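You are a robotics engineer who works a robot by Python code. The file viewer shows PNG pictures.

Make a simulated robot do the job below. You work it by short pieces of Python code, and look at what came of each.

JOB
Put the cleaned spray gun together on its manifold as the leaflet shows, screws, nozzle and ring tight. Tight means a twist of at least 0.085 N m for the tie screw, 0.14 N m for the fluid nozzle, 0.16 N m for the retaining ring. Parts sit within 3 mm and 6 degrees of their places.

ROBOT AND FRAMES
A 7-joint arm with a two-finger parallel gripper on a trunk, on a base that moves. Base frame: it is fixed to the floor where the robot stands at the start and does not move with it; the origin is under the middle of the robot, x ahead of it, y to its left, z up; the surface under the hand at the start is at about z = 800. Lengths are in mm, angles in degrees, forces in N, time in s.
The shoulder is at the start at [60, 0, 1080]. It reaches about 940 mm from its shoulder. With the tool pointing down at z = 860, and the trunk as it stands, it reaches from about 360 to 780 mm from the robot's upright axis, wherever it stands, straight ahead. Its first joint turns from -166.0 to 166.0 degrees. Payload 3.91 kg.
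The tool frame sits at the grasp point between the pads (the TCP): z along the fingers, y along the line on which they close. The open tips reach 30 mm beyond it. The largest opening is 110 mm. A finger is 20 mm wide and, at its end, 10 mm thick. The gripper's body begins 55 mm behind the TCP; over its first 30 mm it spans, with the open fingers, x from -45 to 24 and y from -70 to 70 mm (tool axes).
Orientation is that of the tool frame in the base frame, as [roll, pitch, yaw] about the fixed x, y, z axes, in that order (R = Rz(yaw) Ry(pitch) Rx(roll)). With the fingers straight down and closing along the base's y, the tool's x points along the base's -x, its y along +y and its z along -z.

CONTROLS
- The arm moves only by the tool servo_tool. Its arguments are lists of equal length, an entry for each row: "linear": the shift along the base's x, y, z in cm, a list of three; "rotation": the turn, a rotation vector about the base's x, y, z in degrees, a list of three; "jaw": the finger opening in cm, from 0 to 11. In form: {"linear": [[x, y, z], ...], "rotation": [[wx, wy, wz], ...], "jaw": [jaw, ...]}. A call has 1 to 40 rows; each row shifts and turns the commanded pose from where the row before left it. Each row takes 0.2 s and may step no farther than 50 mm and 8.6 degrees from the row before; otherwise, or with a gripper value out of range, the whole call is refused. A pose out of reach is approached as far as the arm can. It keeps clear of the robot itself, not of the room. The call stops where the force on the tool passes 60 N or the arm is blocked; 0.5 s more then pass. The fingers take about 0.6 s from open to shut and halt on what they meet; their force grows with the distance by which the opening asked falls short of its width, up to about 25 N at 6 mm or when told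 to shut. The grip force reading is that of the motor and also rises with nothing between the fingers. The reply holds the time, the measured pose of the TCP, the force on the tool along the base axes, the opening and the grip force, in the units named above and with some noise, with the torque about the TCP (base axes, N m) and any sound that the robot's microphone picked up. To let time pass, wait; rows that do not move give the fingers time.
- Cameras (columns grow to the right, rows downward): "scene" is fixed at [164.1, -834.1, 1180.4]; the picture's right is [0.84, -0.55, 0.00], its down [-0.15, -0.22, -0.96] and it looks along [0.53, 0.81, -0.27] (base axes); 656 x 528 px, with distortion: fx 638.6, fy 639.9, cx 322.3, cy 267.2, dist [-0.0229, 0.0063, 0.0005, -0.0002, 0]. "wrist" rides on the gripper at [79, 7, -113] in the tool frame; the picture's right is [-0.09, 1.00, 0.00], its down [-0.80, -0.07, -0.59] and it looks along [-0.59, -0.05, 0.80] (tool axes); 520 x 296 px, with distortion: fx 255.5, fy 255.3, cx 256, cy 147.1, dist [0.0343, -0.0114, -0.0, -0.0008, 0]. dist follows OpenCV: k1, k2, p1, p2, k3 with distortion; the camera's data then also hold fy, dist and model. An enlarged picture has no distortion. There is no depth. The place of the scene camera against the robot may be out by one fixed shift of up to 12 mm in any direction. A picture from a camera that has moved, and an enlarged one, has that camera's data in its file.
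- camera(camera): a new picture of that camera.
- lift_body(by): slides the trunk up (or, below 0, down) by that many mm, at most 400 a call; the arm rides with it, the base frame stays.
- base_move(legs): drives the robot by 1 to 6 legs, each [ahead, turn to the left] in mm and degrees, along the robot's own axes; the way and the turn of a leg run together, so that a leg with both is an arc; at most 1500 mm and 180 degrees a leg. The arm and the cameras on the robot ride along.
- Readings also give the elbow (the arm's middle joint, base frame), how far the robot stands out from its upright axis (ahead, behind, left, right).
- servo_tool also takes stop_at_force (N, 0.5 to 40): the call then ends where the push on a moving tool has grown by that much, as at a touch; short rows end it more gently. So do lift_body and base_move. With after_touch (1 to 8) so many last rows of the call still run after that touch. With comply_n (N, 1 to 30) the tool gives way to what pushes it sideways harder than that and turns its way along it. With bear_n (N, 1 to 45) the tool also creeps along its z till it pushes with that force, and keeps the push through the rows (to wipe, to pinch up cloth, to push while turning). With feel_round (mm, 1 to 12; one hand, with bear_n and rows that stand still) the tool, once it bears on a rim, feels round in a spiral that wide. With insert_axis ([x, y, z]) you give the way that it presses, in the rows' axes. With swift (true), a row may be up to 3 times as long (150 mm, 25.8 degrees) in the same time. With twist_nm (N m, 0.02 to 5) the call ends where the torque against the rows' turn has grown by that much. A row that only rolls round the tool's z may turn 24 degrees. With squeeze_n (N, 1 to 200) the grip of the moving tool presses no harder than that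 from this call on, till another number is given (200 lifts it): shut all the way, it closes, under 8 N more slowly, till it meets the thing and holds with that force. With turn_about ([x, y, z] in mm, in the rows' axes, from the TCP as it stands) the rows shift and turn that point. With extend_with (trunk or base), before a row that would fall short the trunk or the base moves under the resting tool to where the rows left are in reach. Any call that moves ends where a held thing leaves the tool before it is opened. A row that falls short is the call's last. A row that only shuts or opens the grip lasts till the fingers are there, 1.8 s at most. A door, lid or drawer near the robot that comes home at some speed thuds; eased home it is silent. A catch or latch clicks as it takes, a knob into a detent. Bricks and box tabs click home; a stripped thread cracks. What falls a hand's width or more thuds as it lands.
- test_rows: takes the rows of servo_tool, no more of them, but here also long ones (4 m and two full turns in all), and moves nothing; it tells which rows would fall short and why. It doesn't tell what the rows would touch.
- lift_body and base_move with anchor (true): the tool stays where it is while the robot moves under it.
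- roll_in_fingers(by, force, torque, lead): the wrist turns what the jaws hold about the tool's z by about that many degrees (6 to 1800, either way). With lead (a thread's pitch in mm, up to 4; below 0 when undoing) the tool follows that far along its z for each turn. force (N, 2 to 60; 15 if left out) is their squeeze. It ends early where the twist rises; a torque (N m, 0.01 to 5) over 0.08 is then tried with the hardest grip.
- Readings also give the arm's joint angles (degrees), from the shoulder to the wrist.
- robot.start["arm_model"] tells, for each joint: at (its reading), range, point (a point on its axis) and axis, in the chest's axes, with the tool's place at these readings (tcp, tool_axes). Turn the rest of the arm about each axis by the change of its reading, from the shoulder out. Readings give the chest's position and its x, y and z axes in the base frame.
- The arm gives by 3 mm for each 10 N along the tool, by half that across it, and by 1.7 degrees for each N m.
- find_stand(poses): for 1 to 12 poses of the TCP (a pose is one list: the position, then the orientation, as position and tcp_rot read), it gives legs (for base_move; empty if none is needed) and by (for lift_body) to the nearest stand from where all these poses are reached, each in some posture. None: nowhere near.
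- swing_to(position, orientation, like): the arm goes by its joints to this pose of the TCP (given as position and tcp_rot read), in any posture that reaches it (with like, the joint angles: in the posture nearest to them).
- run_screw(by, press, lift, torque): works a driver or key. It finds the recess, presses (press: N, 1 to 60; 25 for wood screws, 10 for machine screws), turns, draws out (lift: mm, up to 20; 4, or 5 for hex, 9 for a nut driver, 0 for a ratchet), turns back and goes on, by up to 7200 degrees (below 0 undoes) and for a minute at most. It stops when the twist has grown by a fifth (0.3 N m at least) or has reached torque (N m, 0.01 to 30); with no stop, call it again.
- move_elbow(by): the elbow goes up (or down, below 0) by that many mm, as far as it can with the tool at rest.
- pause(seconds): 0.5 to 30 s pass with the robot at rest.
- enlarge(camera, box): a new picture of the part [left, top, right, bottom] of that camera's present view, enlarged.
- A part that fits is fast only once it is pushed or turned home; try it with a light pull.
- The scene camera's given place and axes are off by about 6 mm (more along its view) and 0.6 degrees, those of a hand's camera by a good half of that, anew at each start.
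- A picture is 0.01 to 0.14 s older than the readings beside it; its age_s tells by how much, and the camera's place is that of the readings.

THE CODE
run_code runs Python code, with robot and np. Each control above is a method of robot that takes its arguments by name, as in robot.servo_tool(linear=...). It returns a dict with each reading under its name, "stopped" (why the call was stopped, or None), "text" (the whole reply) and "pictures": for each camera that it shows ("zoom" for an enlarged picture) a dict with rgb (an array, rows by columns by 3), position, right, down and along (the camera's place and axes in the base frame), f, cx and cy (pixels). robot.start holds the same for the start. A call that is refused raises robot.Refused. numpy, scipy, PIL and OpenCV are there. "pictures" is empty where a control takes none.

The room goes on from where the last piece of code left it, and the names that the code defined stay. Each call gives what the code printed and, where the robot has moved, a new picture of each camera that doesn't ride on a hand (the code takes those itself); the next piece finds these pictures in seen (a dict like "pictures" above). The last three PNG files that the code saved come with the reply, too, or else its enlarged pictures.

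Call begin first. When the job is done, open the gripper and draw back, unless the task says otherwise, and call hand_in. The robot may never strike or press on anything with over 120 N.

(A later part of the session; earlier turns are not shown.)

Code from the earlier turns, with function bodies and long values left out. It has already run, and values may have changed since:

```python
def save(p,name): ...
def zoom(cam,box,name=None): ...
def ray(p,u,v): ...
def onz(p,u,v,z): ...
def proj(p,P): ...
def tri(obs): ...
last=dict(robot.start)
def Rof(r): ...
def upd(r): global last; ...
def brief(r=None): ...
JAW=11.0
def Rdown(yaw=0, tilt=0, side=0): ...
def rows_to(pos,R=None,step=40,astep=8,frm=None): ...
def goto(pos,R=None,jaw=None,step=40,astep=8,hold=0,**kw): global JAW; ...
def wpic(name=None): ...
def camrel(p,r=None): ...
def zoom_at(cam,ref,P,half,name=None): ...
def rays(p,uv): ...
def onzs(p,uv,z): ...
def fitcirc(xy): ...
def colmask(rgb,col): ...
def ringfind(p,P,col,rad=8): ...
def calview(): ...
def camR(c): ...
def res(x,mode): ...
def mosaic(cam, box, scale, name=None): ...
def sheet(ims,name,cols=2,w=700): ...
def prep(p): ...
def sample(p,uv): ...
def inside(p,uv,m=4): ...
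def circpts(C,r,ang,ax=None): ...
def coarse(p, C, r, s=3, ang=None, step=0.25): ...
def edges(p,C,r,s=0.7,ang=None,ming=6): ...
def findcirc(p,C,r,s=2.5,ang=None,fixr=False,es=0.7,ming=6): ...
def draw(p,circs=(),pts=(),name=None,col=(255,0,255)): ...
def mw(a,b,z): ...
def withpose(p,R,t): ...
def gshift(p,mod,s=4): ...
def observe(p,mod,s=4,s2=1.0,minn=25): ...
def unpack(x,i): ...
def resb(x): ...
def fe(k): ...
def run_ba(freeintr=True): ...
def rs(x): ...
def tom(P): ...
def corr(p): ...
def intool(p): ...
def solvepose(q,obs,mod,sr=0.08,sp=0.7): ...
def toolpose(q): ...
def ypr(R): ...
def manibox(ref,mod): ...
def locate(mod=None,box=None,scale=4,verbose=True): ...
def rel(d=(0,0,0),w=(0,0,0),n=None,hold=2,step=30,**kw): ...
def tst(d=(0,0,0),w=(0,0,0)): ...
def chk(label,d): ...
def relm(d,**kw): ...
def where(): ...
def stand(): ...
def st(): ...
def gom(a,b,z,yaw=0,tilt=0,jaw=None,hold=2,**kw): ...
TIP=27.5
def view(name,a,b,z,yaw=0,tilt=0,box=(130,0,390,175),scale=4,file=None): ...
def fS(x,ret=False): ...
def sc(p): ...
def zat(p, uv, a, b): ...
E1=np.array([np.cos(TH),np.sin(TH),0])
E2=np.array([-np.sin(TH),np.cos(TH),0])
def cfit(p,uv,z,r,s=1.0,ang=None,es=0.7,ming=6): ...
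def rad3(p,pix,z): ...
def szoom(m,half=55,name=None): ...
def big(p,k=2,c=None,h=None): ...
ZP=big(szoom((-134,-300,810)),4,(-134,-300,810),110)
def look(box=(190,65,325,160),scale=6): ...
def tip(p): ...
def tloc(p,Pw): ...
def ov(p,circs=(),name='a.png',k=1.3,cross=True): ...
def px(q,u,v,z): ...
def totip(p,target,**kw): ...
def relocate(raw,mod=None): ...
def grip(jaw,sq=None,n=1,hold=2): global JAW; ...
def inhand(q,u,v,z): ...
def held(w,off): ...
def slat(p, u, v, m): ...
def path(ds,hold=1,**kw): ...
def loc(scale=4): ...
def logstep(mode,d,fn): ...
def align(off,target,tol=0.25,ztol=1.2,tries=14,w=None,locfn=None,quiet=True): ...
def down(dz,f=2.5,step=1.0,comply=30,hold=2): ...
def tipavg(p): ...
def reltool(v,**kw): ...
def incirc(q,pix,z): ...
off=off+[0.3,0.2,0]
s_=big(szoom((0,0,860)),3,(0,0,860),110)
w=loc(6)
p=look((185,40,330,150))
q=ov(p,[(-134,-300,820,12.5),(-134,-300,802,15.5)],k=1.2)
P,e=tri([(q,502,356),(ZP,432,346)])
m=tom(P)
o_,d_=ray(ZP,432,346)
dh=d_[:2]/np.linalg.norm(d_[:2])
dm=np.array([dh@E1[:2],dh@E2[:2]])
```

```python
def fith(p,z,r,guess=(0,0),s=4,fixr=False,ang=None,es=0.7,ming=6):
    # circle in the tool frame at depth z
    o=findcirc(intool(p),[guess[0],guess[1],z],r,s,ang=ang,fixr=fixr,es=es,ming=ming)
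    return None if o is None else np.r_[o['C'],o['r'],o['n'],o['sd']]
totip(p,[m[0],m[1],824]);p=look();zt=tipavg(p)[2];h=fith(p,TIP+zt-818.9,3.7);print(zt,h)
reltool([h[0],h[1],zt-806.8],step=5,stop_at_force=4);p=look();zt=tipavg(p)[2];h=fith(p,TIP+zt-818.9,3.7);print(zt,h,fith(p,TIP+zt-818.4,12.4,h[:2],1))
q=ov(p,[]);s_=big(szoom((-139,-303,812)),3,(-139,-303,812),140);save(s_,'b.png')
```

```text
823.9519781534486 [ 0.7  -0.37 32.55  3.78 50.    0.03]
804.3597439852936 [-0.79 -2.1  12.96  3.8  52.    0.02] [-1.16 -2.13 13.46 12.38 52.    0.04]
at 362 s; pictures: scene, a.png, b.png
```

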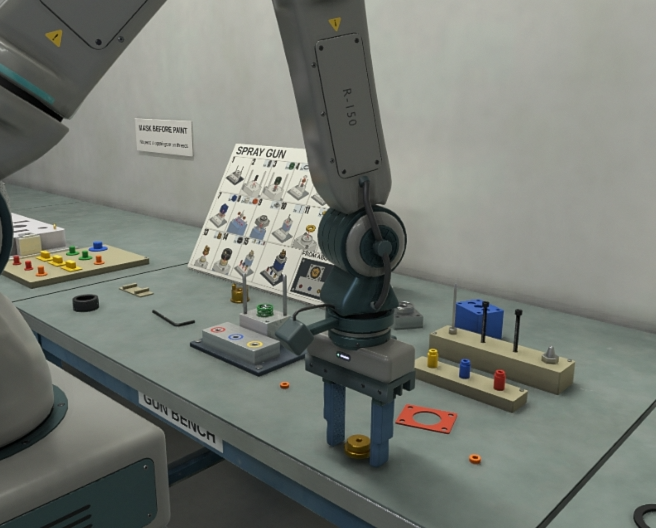

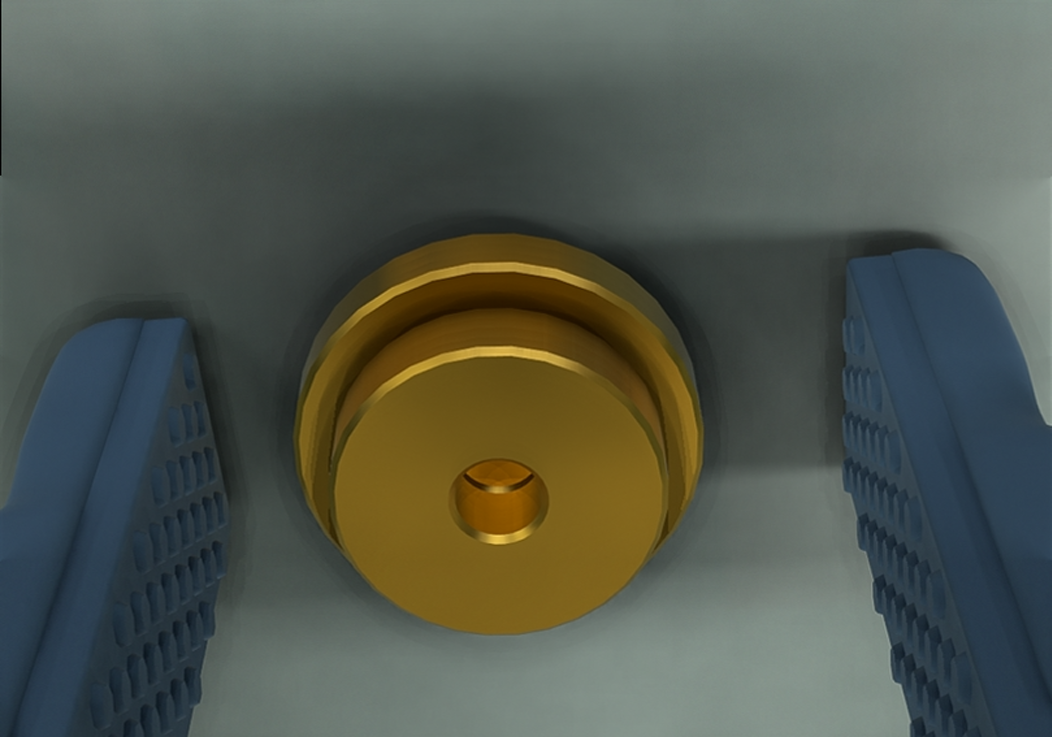

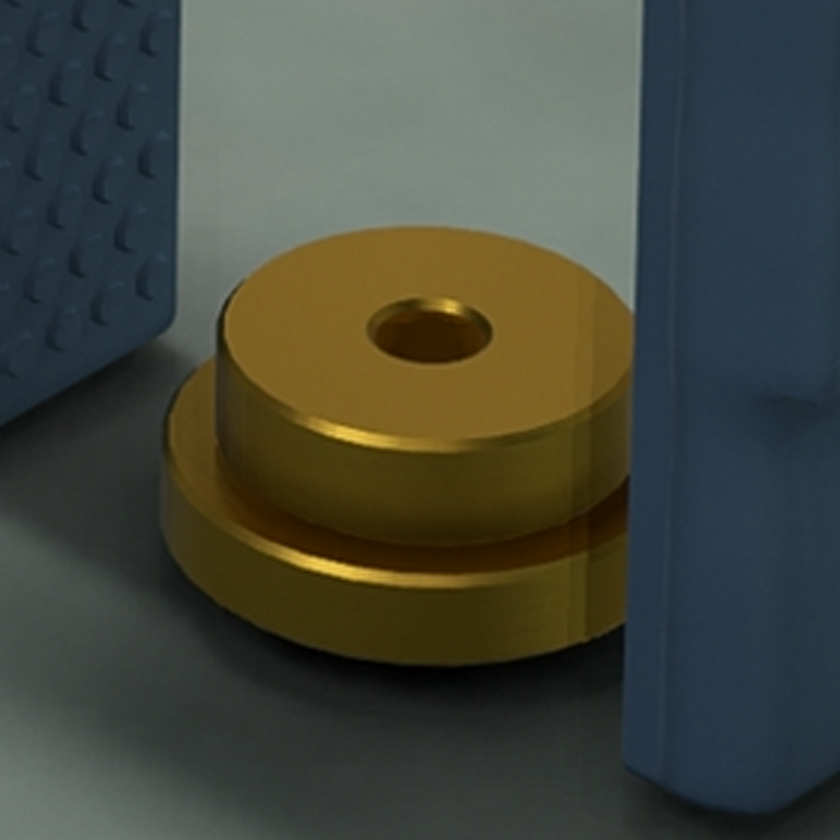

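```python
reltool([h[0],h[1],-2.0],hold=3);p=look();zt=tipavg(p)[2];h=fith(p,TIP+zt-818.9,3.7);print(zt,h)
grip(0,10,hold=4);st();p=look();zt=tipavg(p)[2];h=fith(p,TIP+zt-818.9,3.7);print(zt,h)
relm((0,0,30),step=10);gom(-100,-250,1000);gom(-80,-200,1200,hold=3);st()
p=look();print(fith(p,h[2],3.7,h[:2],1));q=ov(p,[])
m=tip(p);s_=big(szoom(m),3,m,140);save(s_,'b.png')
```

```text
806.3191495759961 [-1.27  1.25 14.92  3.81 56.    0.02]
t 365.6 m [-139.48 -304.72  833.4 ] ypr [-0.04 -0.    0.  ] F [0.7, -0.3, 0.3] [0.08, -0.03, 0.26] T [-0.02, 0.01, 0.02] w 30.4 g 8.4 
806.1181269548497 [-1.    0.1  14.72  3.81 53.    0.02]
t 370.3 m [ -83.87 -199.83 1202.7 ] ypr [-0.04 -0.    0.  ] F [-0.2, 0.9, -0.3] [-0.28, -0.08, -0.1] T [0.01, -0.01, 0.02] w 30.4 g 8.9 
[-1.04  0.09 14.72  3.81 57.    0.02]
at 370 s; pictures: scene, a.png, b.png
```

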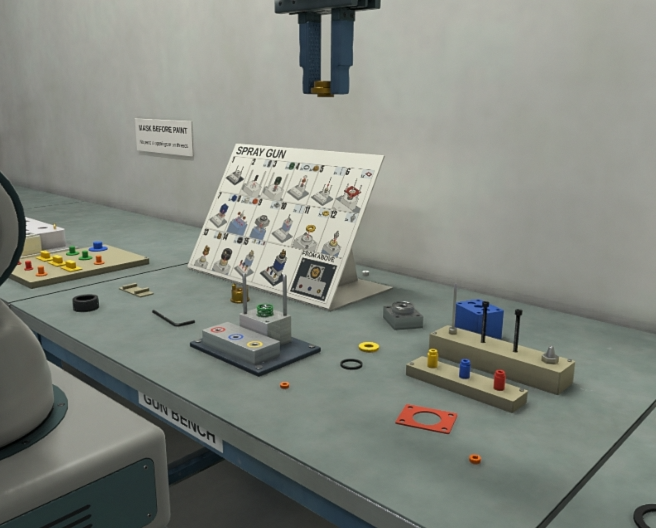

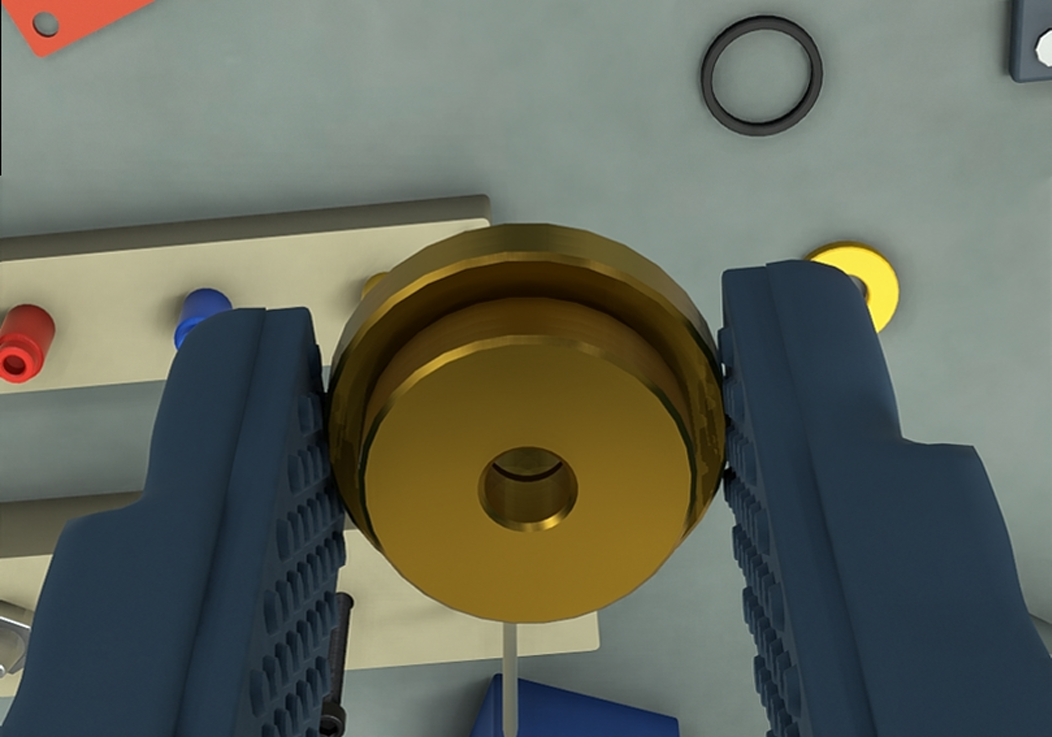

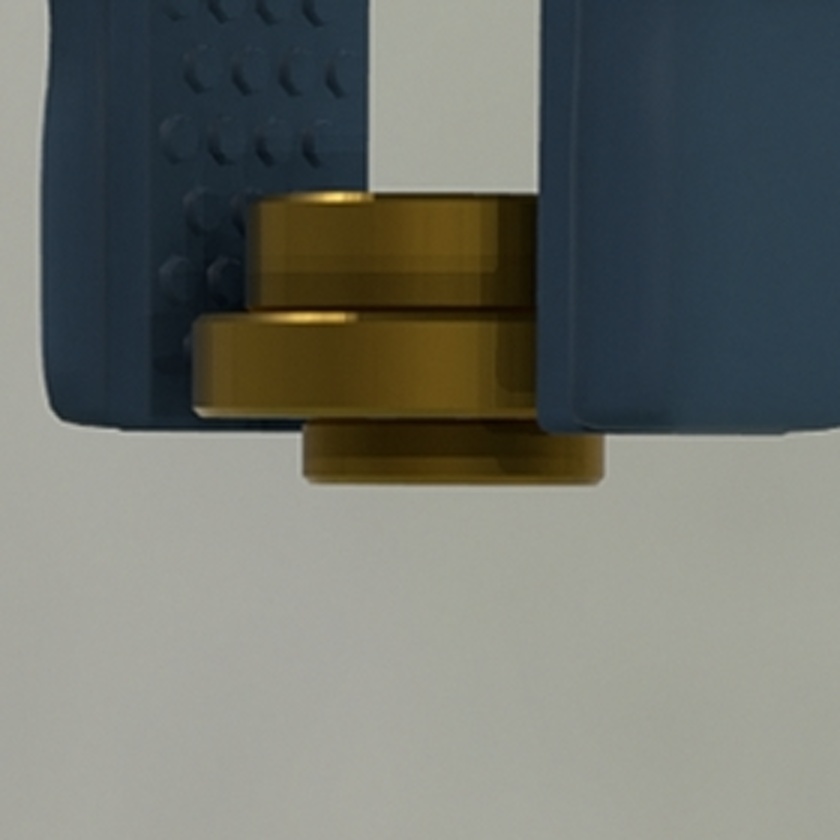

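```python
h=fith(p,13.15,3.7,(0,0),1);print(h);off=np.array([h[0],h[1],30.7])
gom(-40,-60,1050);gom(0,0,980,hold=4);w=loc();print(held(w,off))
relm(np.array([0,0,874])-held(w,off),hold=3,step=20);w=align(off,(0,0,868),tol=0.35)
s_=big(szoom((0,0,865)),3,(0,0,865),110);save(s_,'b.png');print(held(w,off))
```

```text
[-0.07  0.17 13.15  3.76 57.    0.02]
[  2.18   0.27 946.12]
aligned after 1 err [ 0.24 -0.04 -0.44] feat 7
[ -0.24   0.04 868.44]
at 376 s; pictures: scene, b.png
```

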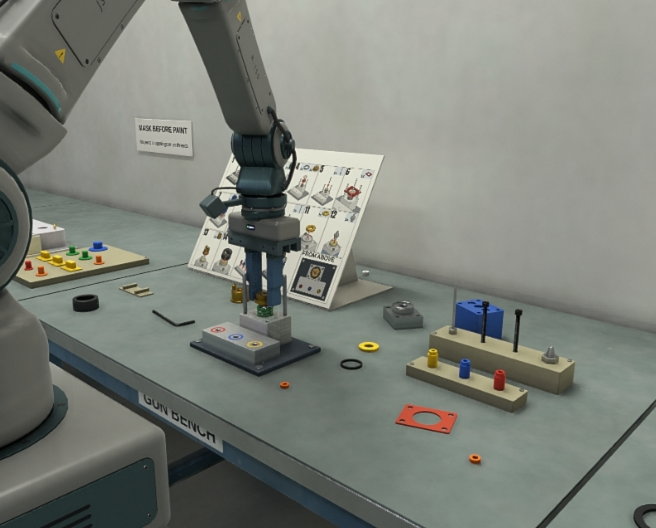

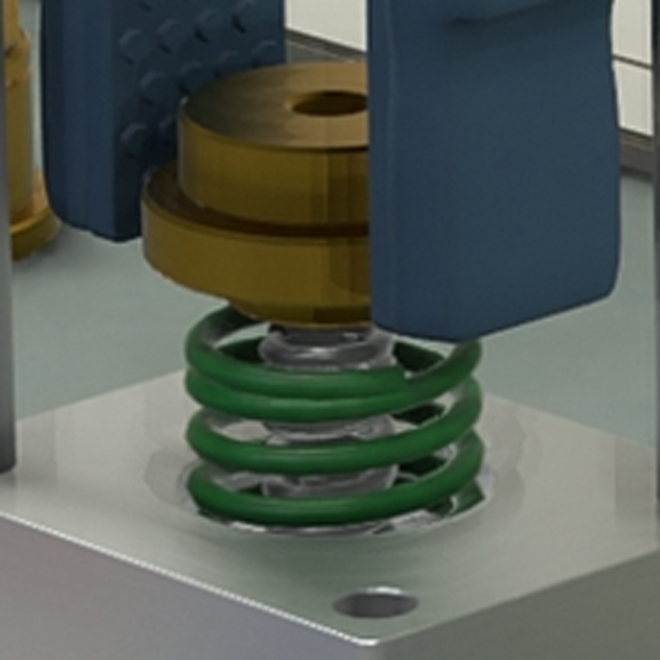

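```python
down(8.5,f=2);w=loc();print(held(w,off));st()
s_=big(szoom((0,0,865)),3,(0,0,865),110);save(s_,'b.png')
```

```text
STOPPED stopped in row 6: the force on the tool changed by as much as was asked; the commanded pos
[ -0.35   0.22 865.57]
t 377.5 m [ -0.06  -0.64 896.2 ] ypr [-0.14 -0.3  -0.1 ] F [-0.4, 0.4, 1.7]  T [-0.02, 0.01, 0.0] w 30.4 g 8.9 stopped in row 6: the force on the tool changed by as much as was asked; the commanded pose now lies on the row's line, as far along as the tool got
at 377 s; pictures: scene, b.png
```

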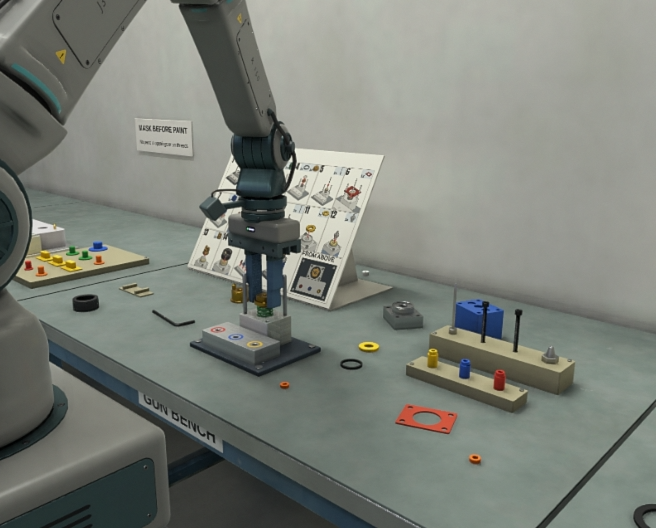

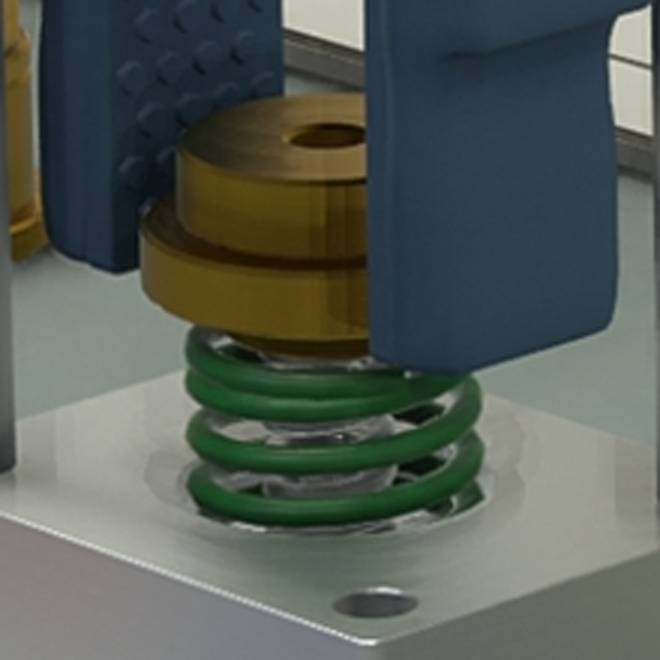

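```python
relm((0,0,12),step=4);relm((0,0,90));gom(-60,-150,1180);gom(-80,-200,1190,41,-45,hold=3);st()
p=look((212,89,299,138));m=tip(p);s_=big(szoom(m),3,m,140);save(s_,'b.png')
gom(-80,-200,1190,0,0);
```

```text
t 383.8 m [ -78.45 -198.68 1189.1 ] ypr [ 40.96 -44.9    0.  ] F [0.2, 0.0, -1.2] [-0.05, -0.14, -0.31] T [0.02, -0.02, -0.02] w 30.4 g 8.7
at 386 s; pictures: scene, b.png
```

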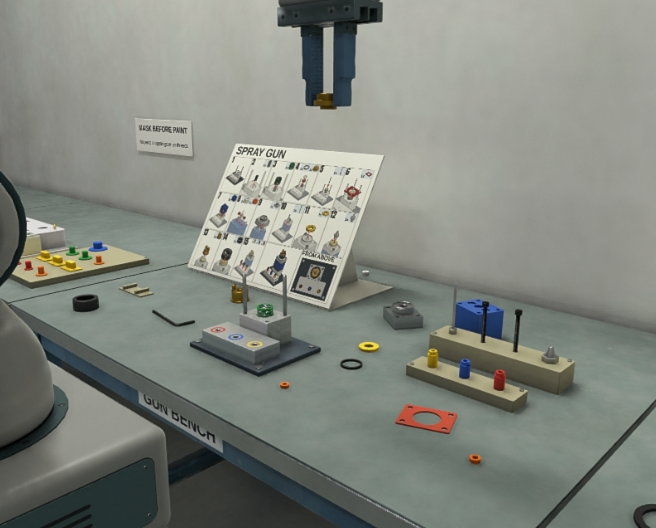

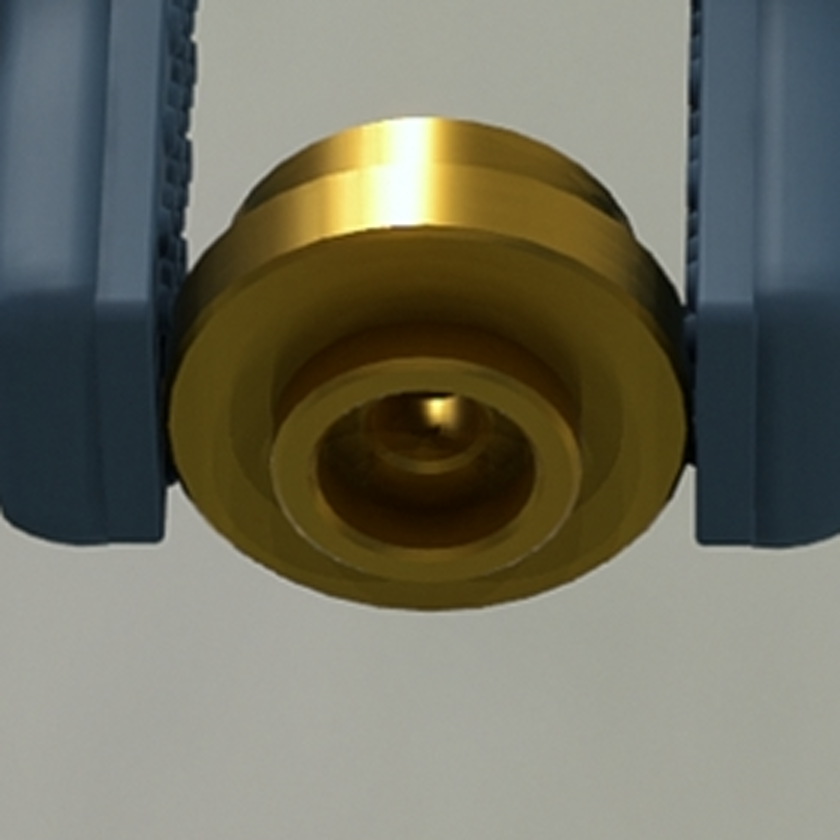

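```python
p=look();h=fith(p,13.15,3.7,(0,0),1);print(h);off=np.array([h[0]+0.35,h[1],30.7])
gom(-40,-60,1050);gom(0,0,980,hold=4);w=loc();print(held(w,off))
qq=big(loc(6),2,(0,0,865),170);save(qq,'a.png')
relm(np.array([0,0.25,874])-held(w,off),hold=3,step=20);w=align(off,(0.05,0.25,867.5),tol=0.22,ztol=1)
down(4.5,f=2);w=loc();print(held(w,off));st()
s_=big(szoom((0,0,865)),3,(0,0,865),110);save(s_,'b.png')
```

```text
[-0.13  0.17 13.15  3.76 60.    0.02]
[ -2.55  -3.3  947.55]
aligned after 4 err [-0.12  0.1   0.14] feat 7
STOPPED stopped in row 5: the force on the tool changed by as much as was asked; the commanded pos
[  0.45   0.46 865.86]
t 395.7 m [  0.59   0.75 897.3 ] ypr [ 0.06 -0.   -0.1 ] F [0.2, -0.3, 0.9]  T [0.01, -0.02, -0.02] w 30.4 g 8.7 stopped in row 5: the force on the tool changed by as much as was asked; the commanded pose now lies on the row's line, as far along as the tool got
at 396 s; pictures: scene, a.png, b.png
```

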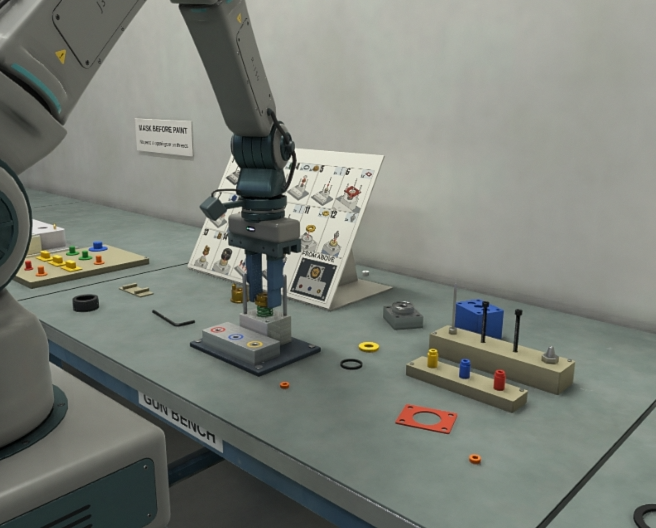

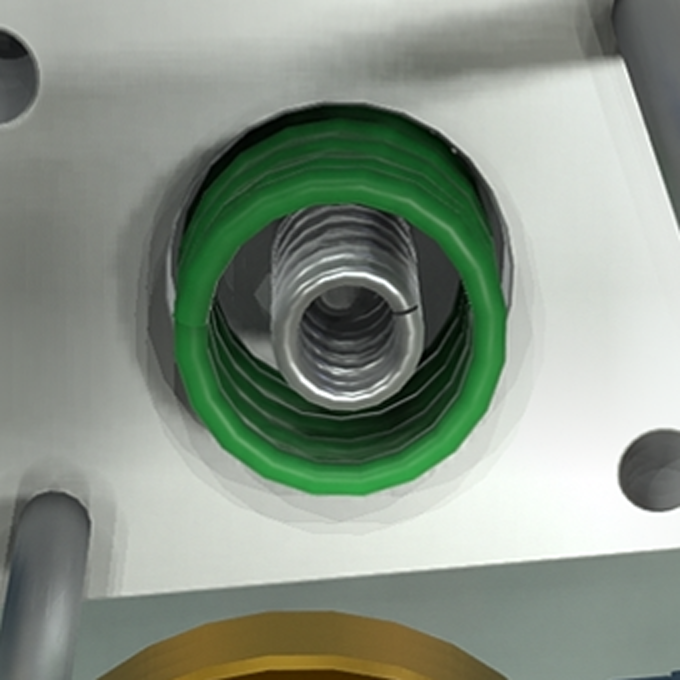

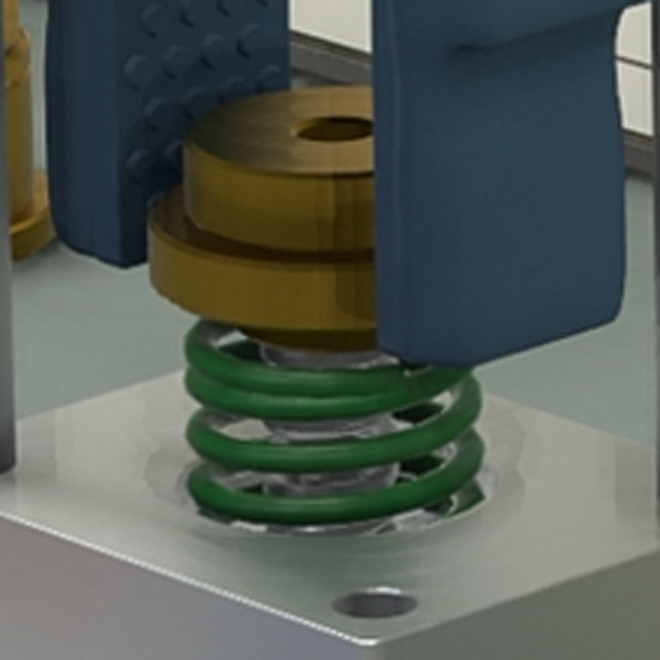

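```python
def feel(f=5,rad=1,n=3,**kw):
    r=upd(robot.servo_tool(linear=[[0,0,0]]*n,rotation=[[0,0,0]]*n,jaw=[JAW]*n,bear_n=f,feel_round=rad,**kw))
    print([l for l in r['text'].split('\n') if not l.split(':')[0] in('clock','position','tcp_rot','force','ft_torque','width','gripper_force','joint angles','elbow','trunk travel left (down, up)','robot x, y, heading','stands out','chest position','chest axes','mean force',"joints allow a turn about the tool's z of")]);return r
feel(4,1);w=loc();print(held(w,off));st()
s_=big(szoom((0,0,865)),3,(0,0,865),110);save(s_,'b.png')
p=look();print(fith(p,13.15,3.7,(0,0),1))
```

```text
['the tool went since the first touch: [-1.4, -0.8, -4.2]']
[ -1.05  -0.09 861.62]
t 412.6 m [ -1.15   0.35 893.3 ] ypr [-0.64 -0.   -0.3 ] F [-0.5, -0.4, 2.9] [-0.1, -0.05, 3.26] T [0.02, 0.0, 0.02] w 30.4 g 8.8 
[-0.24  0.13 13.15  3.77 52.    0.03]
at 413 s; pictures: scene, b.png
```

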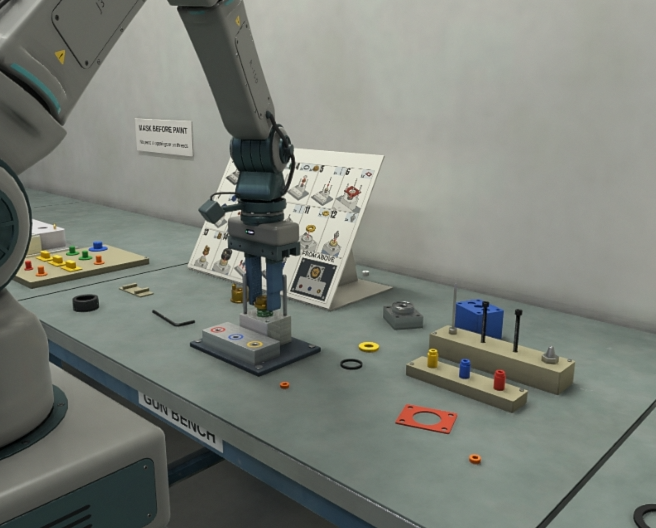

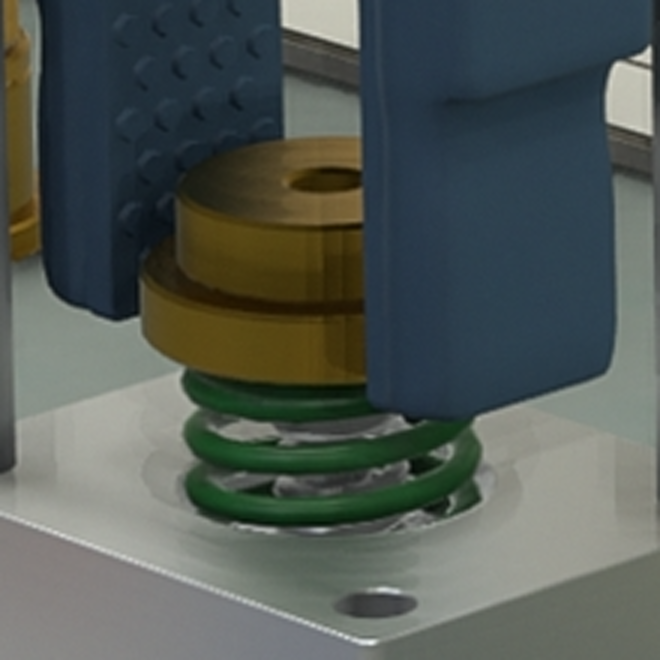

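```python
off[0]=0.11
relm((0.8,0.1,1.3),hold=3);w=loc();print(held(w,off));st()
for i in range(6):
    e=np.array([0,0,862.0])-held(w,off)
    if np.hypot(*e[:2])<0.3: break
    path([(e[0]*.7,e[1]*.7,1.2),(0,0,e[2]*0.5-1.2)],hold=2);w=loc();print(held(w,off),last['mean force'])
s_=big(szoom((0,0,865)),3,(0,0,865),110);save(s_,'b.png')
```

```text
[  0.27   0.15 861.64]
t 413.5 m [ -0.74   0.77 893.4 ] ypr [-0.04 -0.   -0.1 ] F [-0.3, 0.7, 1.2] [-0.85, 0.22, 0.83] T [0.02, 0.04, 0.04] w 30.4 g 8.8 
[  0.21   0.68 861.6 ] [0.05, 0.25, 0.82]
[  0.67  -0.02 861.63] [-1.07, 0.11, 0.16]
[  0.09   0.85 862.36] [0.17, -0.6, -0.53]
[  0.17  -0.46 862.48] [0.03, 0.41, -0.97]
[  0.29   1.12 863.46] [-0.08, -0.11, -0.71]
[ -0.62  -0.88 861.63] [0.29, -0.09, -0.09]
at 419 s; pictures: scene, b.png
```

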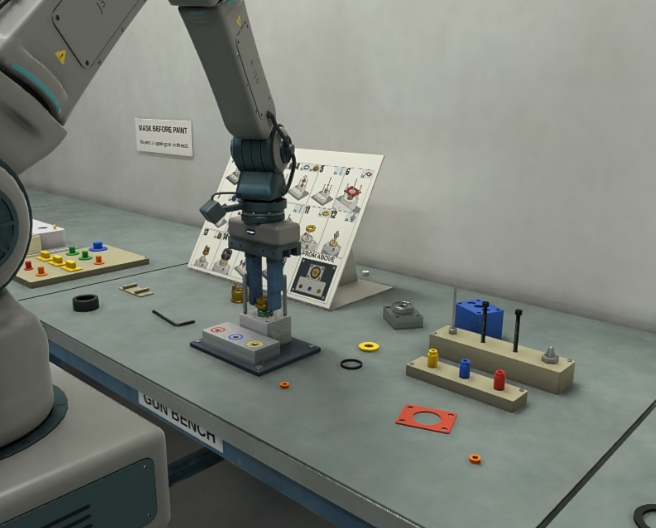

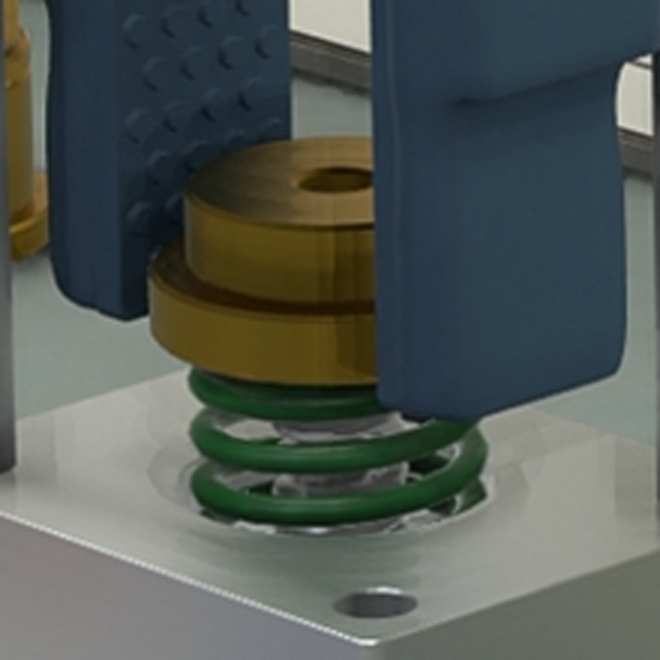

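```python
for i in range(12):
    e=np.array([0,0,862.0])-held(w,off)
    if np.hypot(*e[:2])<0.35: break
    path([(e[0]*.4,e[1]*.4,1.2),(0,0,e[2]*0.4-1.2)],hold=2);w=loc();print(held(w,off),last['mean force'])
grip(3.9,hold=3);relm((0,0,25),step=8);relm((0,0,60))
w=loc(6);ov(big(w,2,(0,0,865),170),[(0,0,879,3.75),(0,0,878.5,12.4)],'a.png',k=1)
o=findcirc(w,mw(0,0,879),3.75,1.5);print(tom(o['C']),o['r'])
s_=big(szoom((0,0,865)),3,(0,0,865),110);save(s_,'b.png')
```

```text
[ -0.5   -0.75 861.82] [-0.13, -0.33, -0.31]
[ -1.07   0.19 861.63] [0.26, 0.32, -0.42]
[ -0.81   0.09 861.62] [0.09, -0.16, -0.11]
[ -0.7   -1.17 861.86] [0.09, -0.09, -0.68]
[  0.32   0.18 861.65] [-0.26, -0.09, 0.18]
[  0.06  -0.09 861.61] [0.27, 0.15, 0.56]
[  0.54  -0.19 879.  ] 3.775622160740522
at 428 s; pictures: scene, a.png, b.png
```

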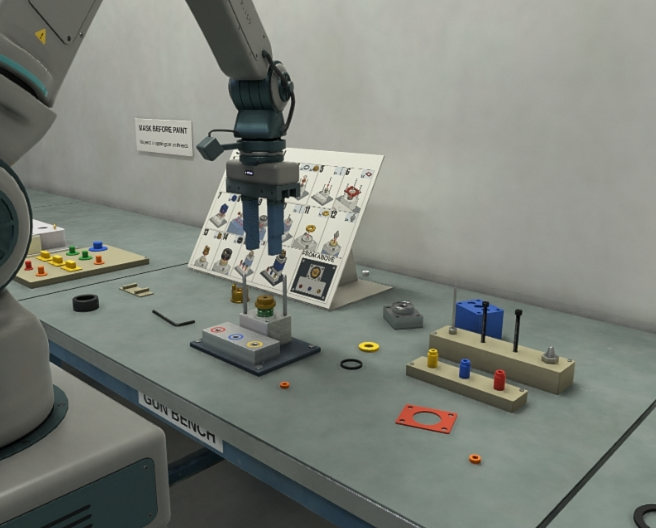

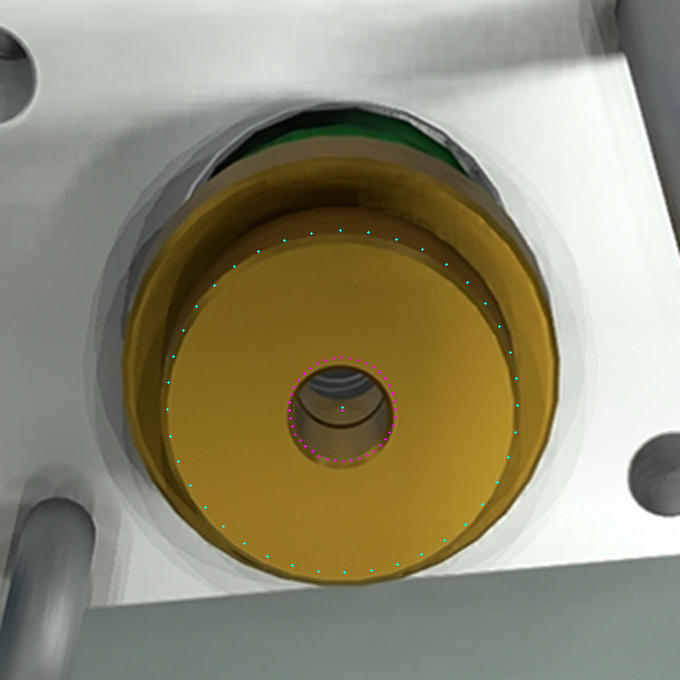

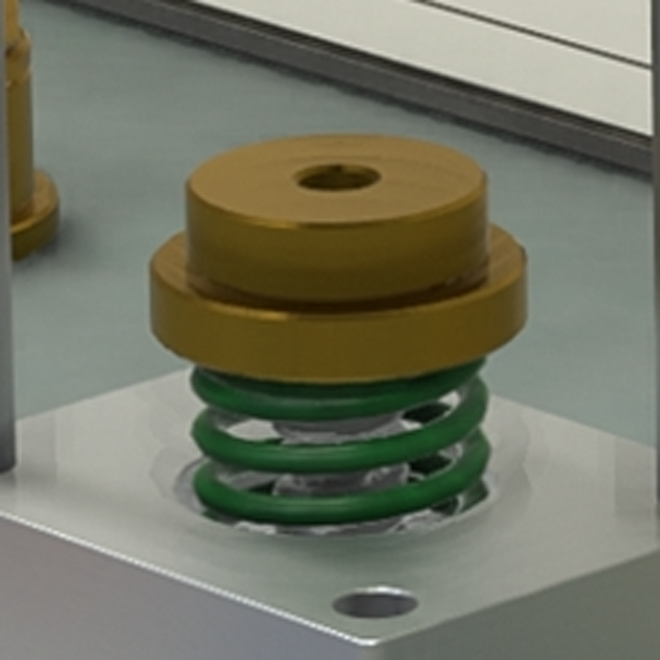

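```python
wq=big(w,2,(0,0,865),170);P,e=tri([(wq,*proj(wq,o['C'])),(s_,338,178)]);PIS=tom(P);print(PIS,e)
gom(0,0,1000);gom(33,-145,1000,jaw=4.6);gom(33,-145,850,hold=4);st()
p=look();zt=tipavg(p)[2];h=fith(p,TIP+zt-805,13.0,s=5);print(zt,h)
reltool([h[0],h[1],zt-806],hold=3,step=8);p=look();zt=tipavg(p)[2];h=fith(p,TIP+zt-805,13.0,s=4);print(zt,h)
reltool([h[0],h[1],1.5],hold=2);down(6,f=2.5,step=0.5);upd(robot.pause(seconds=0.6));st();p=look();print(tip(p),tipavg(p));h=fith(p,TIP-3.5,13.0,s=3);print(h,fith(p,TIP-3.5,15.75,h[:2],s=0.5))
q=ov(p,[]);s_=big(szoom((33,-145,806)),3,(33,-145,806),140);save(s_,'b.png')
```

```text
[  0.77  -0.25 878.54] [0.07, 0.07]
t 431.6 m [  29.94 -150.76  848.1 ] ypr [0.06 0.3  0.1 ] F [-0.3, 0.4, 0.6] [0.4, 0.19, -0.29] T [0.0, -0.02, 0.02] w 45.8 g 0.1 
820.1173441520214 [-1.71  5.5  42.62 13.15 49.    0.04]
808.3400592565115 [-1.45 -1.96 30.84 13.29 40.    0.02]
STOPPED stopped in row 12: the force on the tool changed by as much as was asked; the commanded po
t 436.7 m [  31.85 -145.46  829.6 ] ypr [0.06 0.3  0.  ] F [0.8, -0.1, 0.0] [-0.17, 0.05, 0.15] T [-0.03, -0.04, 0.0] w 45.8 g 0.2 
[  31.67 -145.74  802.62] [  31.79 -145.63  802.44]
[-0.28  0.78 24.   13.1  46.    0.04] [-0.25  0.77 24.   15.9  48.    0.04]
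at 437 s; pictures: scene, a.png, b.png
```

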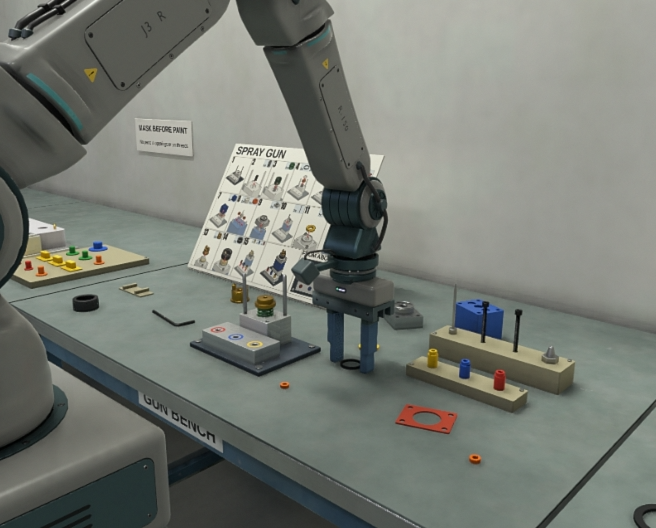

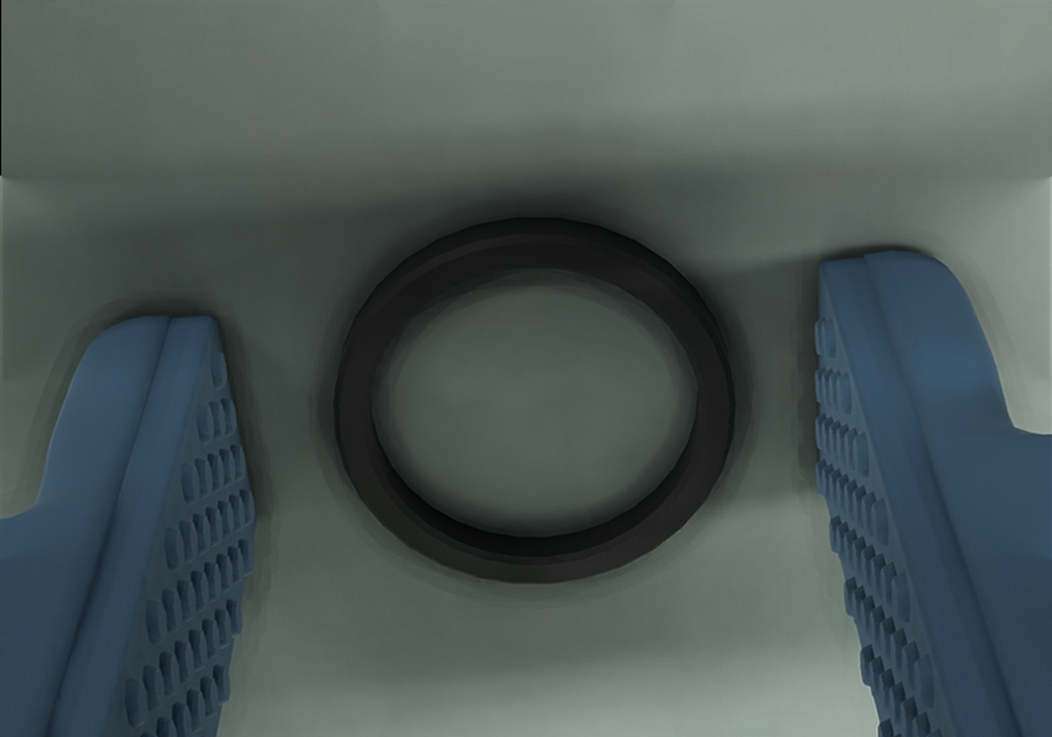

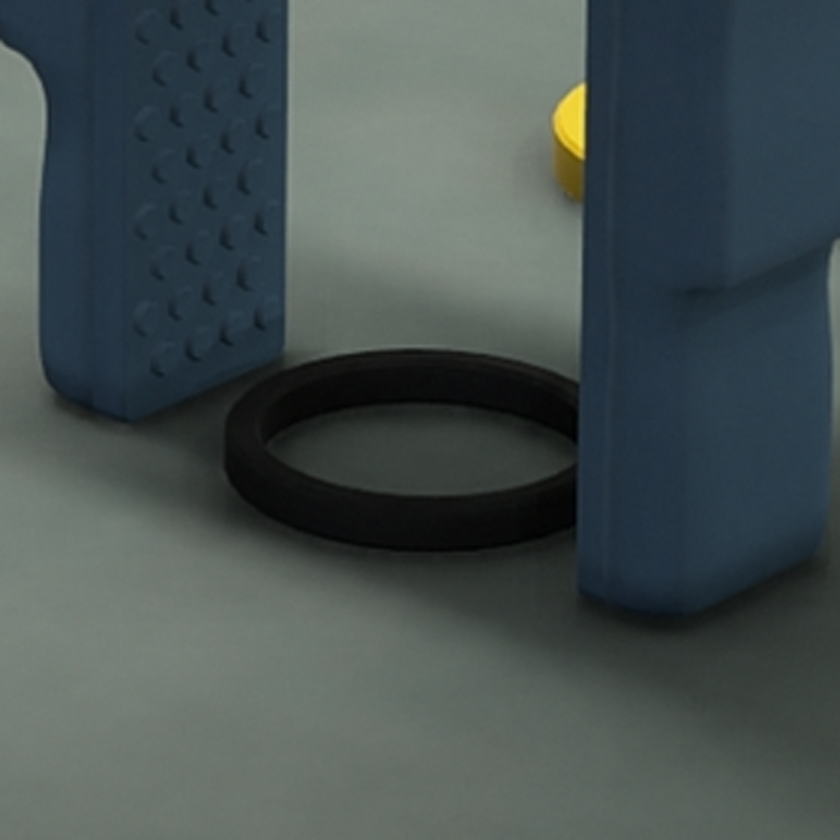

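```python
_gom=gom
def gom(a,b,z,yaw=0,tilt=0,jaw=None,hold=5,**kw): return _gom(a,b,z,yaw,tilt,jaw=jaw,hold=hold,**kw)
grip(0,6,hold=5);st();p=look();print(fith(p,TIP-3.0,13.0,s=2))
relm((0,0,20),step=5);gom(0,-170,1000);gom(-80,-200,1205);st()
p=look();print(fith(p,TIP-3.0,13.0,s=2));q=ov(p,[])
m=tip(p);s_=big(szoom(m),3,m,140);save(s_,'b.png')
```

```text
t 439.3 m [  32.05 -145.1   829.5 ] ypr [0.06 0.3  0.  ] F [0.1, 0.5, 0.1] [-0.05, -0.16, 0.19] T [0.02, 0.02, 0.0] w 30.5 g 6.9 
[-1.5   0.51 24.5  13.11 28.    0.09]
t 444.8 m [ -77.38 -199.36 1208.9 ] ypr [ 0.06 -0.4  -0.  ] F [0.1, -0.7, 0.7] [-0.2, -0.02, 0.26] T [0.0, 0.0, 0.02] w 30.5 g 6.7 
[ 1.18  0.38 24.5  12.99 34.    0.06]
at 445 s; pictures: scene, a.png, b.png
```

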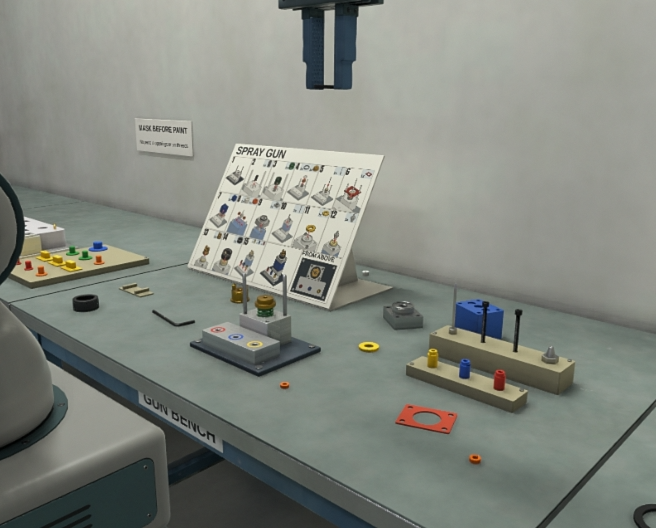

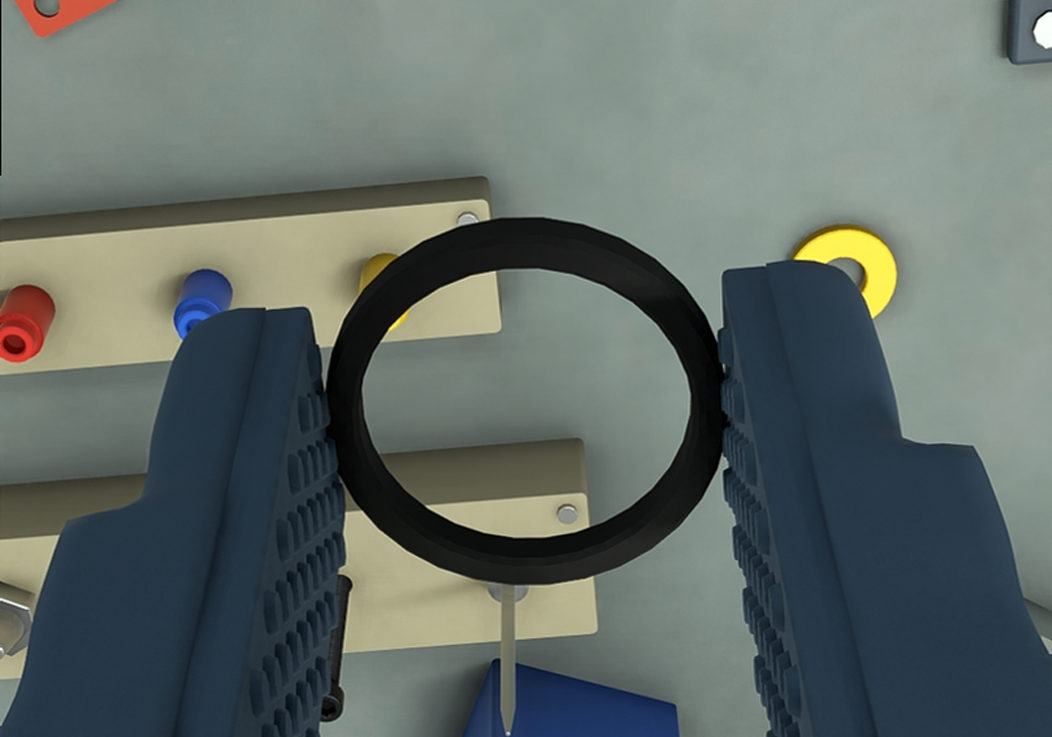

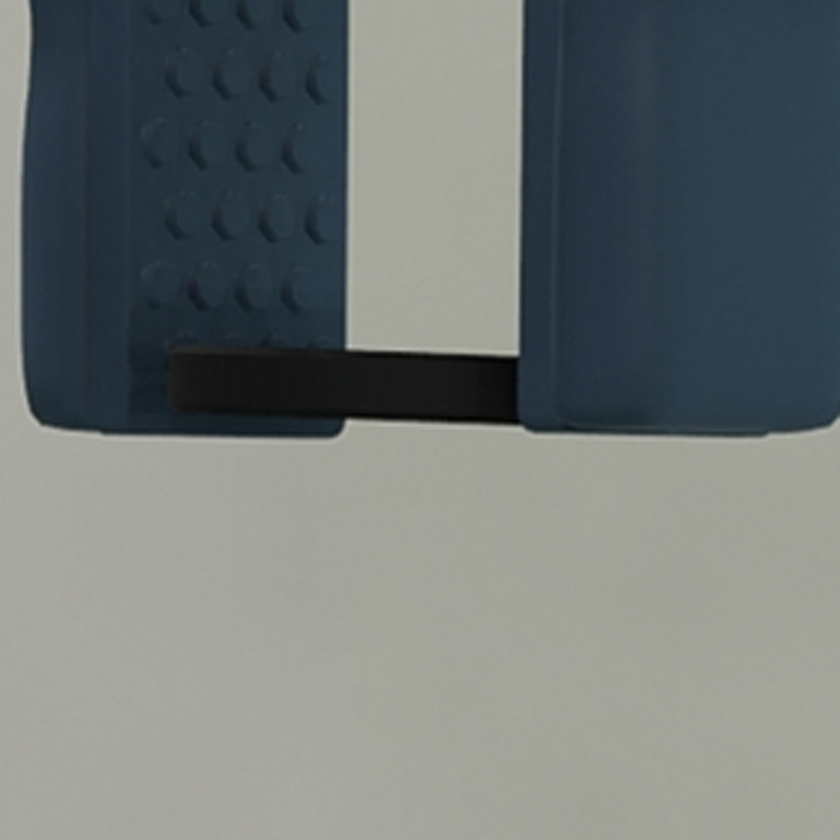

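```python
NEAR=np.radians(np.linspace(-65,65,40));FAR=NEAR+np.pi
def fitsil(p,ztop,zbot,r,inner=False,guess=(0,0),s=2):
    # silhouette of an upright ring or disc in the hand: near and far arcs lie at different heights
    zn,zf=(ztop,zbot) if inner else (zbot,ztop)
    t=intool(p);a=findcirc(t,[guess[0],guess[1],zn],r,s,ang=NEAR,fixr=True);b=findcirc(t,[guess[0],guess[1],zf],r,s,ang=FAR,fixr=True)
    Q=np.r_[onzs(t,a['uv'],zn),onzs(t,b['uv'],zf)][:,:2];c,rr,sd=fitcirc(Q);return np.r_[c,rr,sd,a['n'],b['n']]
print(fitsil(p,23,26.4,15.7),fitsil(p,23,26.4,13,True))
h=(fitsil(p,23,26.4,15.7)+fitsil(p,23,26.4,13,True))/2;off=np.array([h[0],h[1],26.7])
gom(-40,-60,1050);gom(0,0,980);w=loc();print(held(w,off))
relm(np.array([0.7,-0.25,887])-held(w,off),hold=4,step=20);w=align(off,(0.7,-0.25,881.3),tol=0.25,ztol=1)
s_=big(szoom((0,0,875)),3,(0,0,875),110);save(s_,'b.png');print(held(w,off))
m=held(w,off);ov(big(loc(6),1.5,(0,0,878),250),[(PIS[0],PIS[1],878.3,12.4),(m[0],m[1],m[2]+3.7,13)],'a.png',k=1);
```

```text
[ 0.21  0.19 15.77  0.1  39.   40.  ] [ 0.15  0.17 13.19  0.11 40.   40.  ]
[ -0.95  -0.39 954.98]
aligned after 1 err [-0.05  0.17 -0.3 ] feat 5
[  0.75  -0.42 881.6 ]
at 451 s; pictures: scene, b.png, a.png
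```

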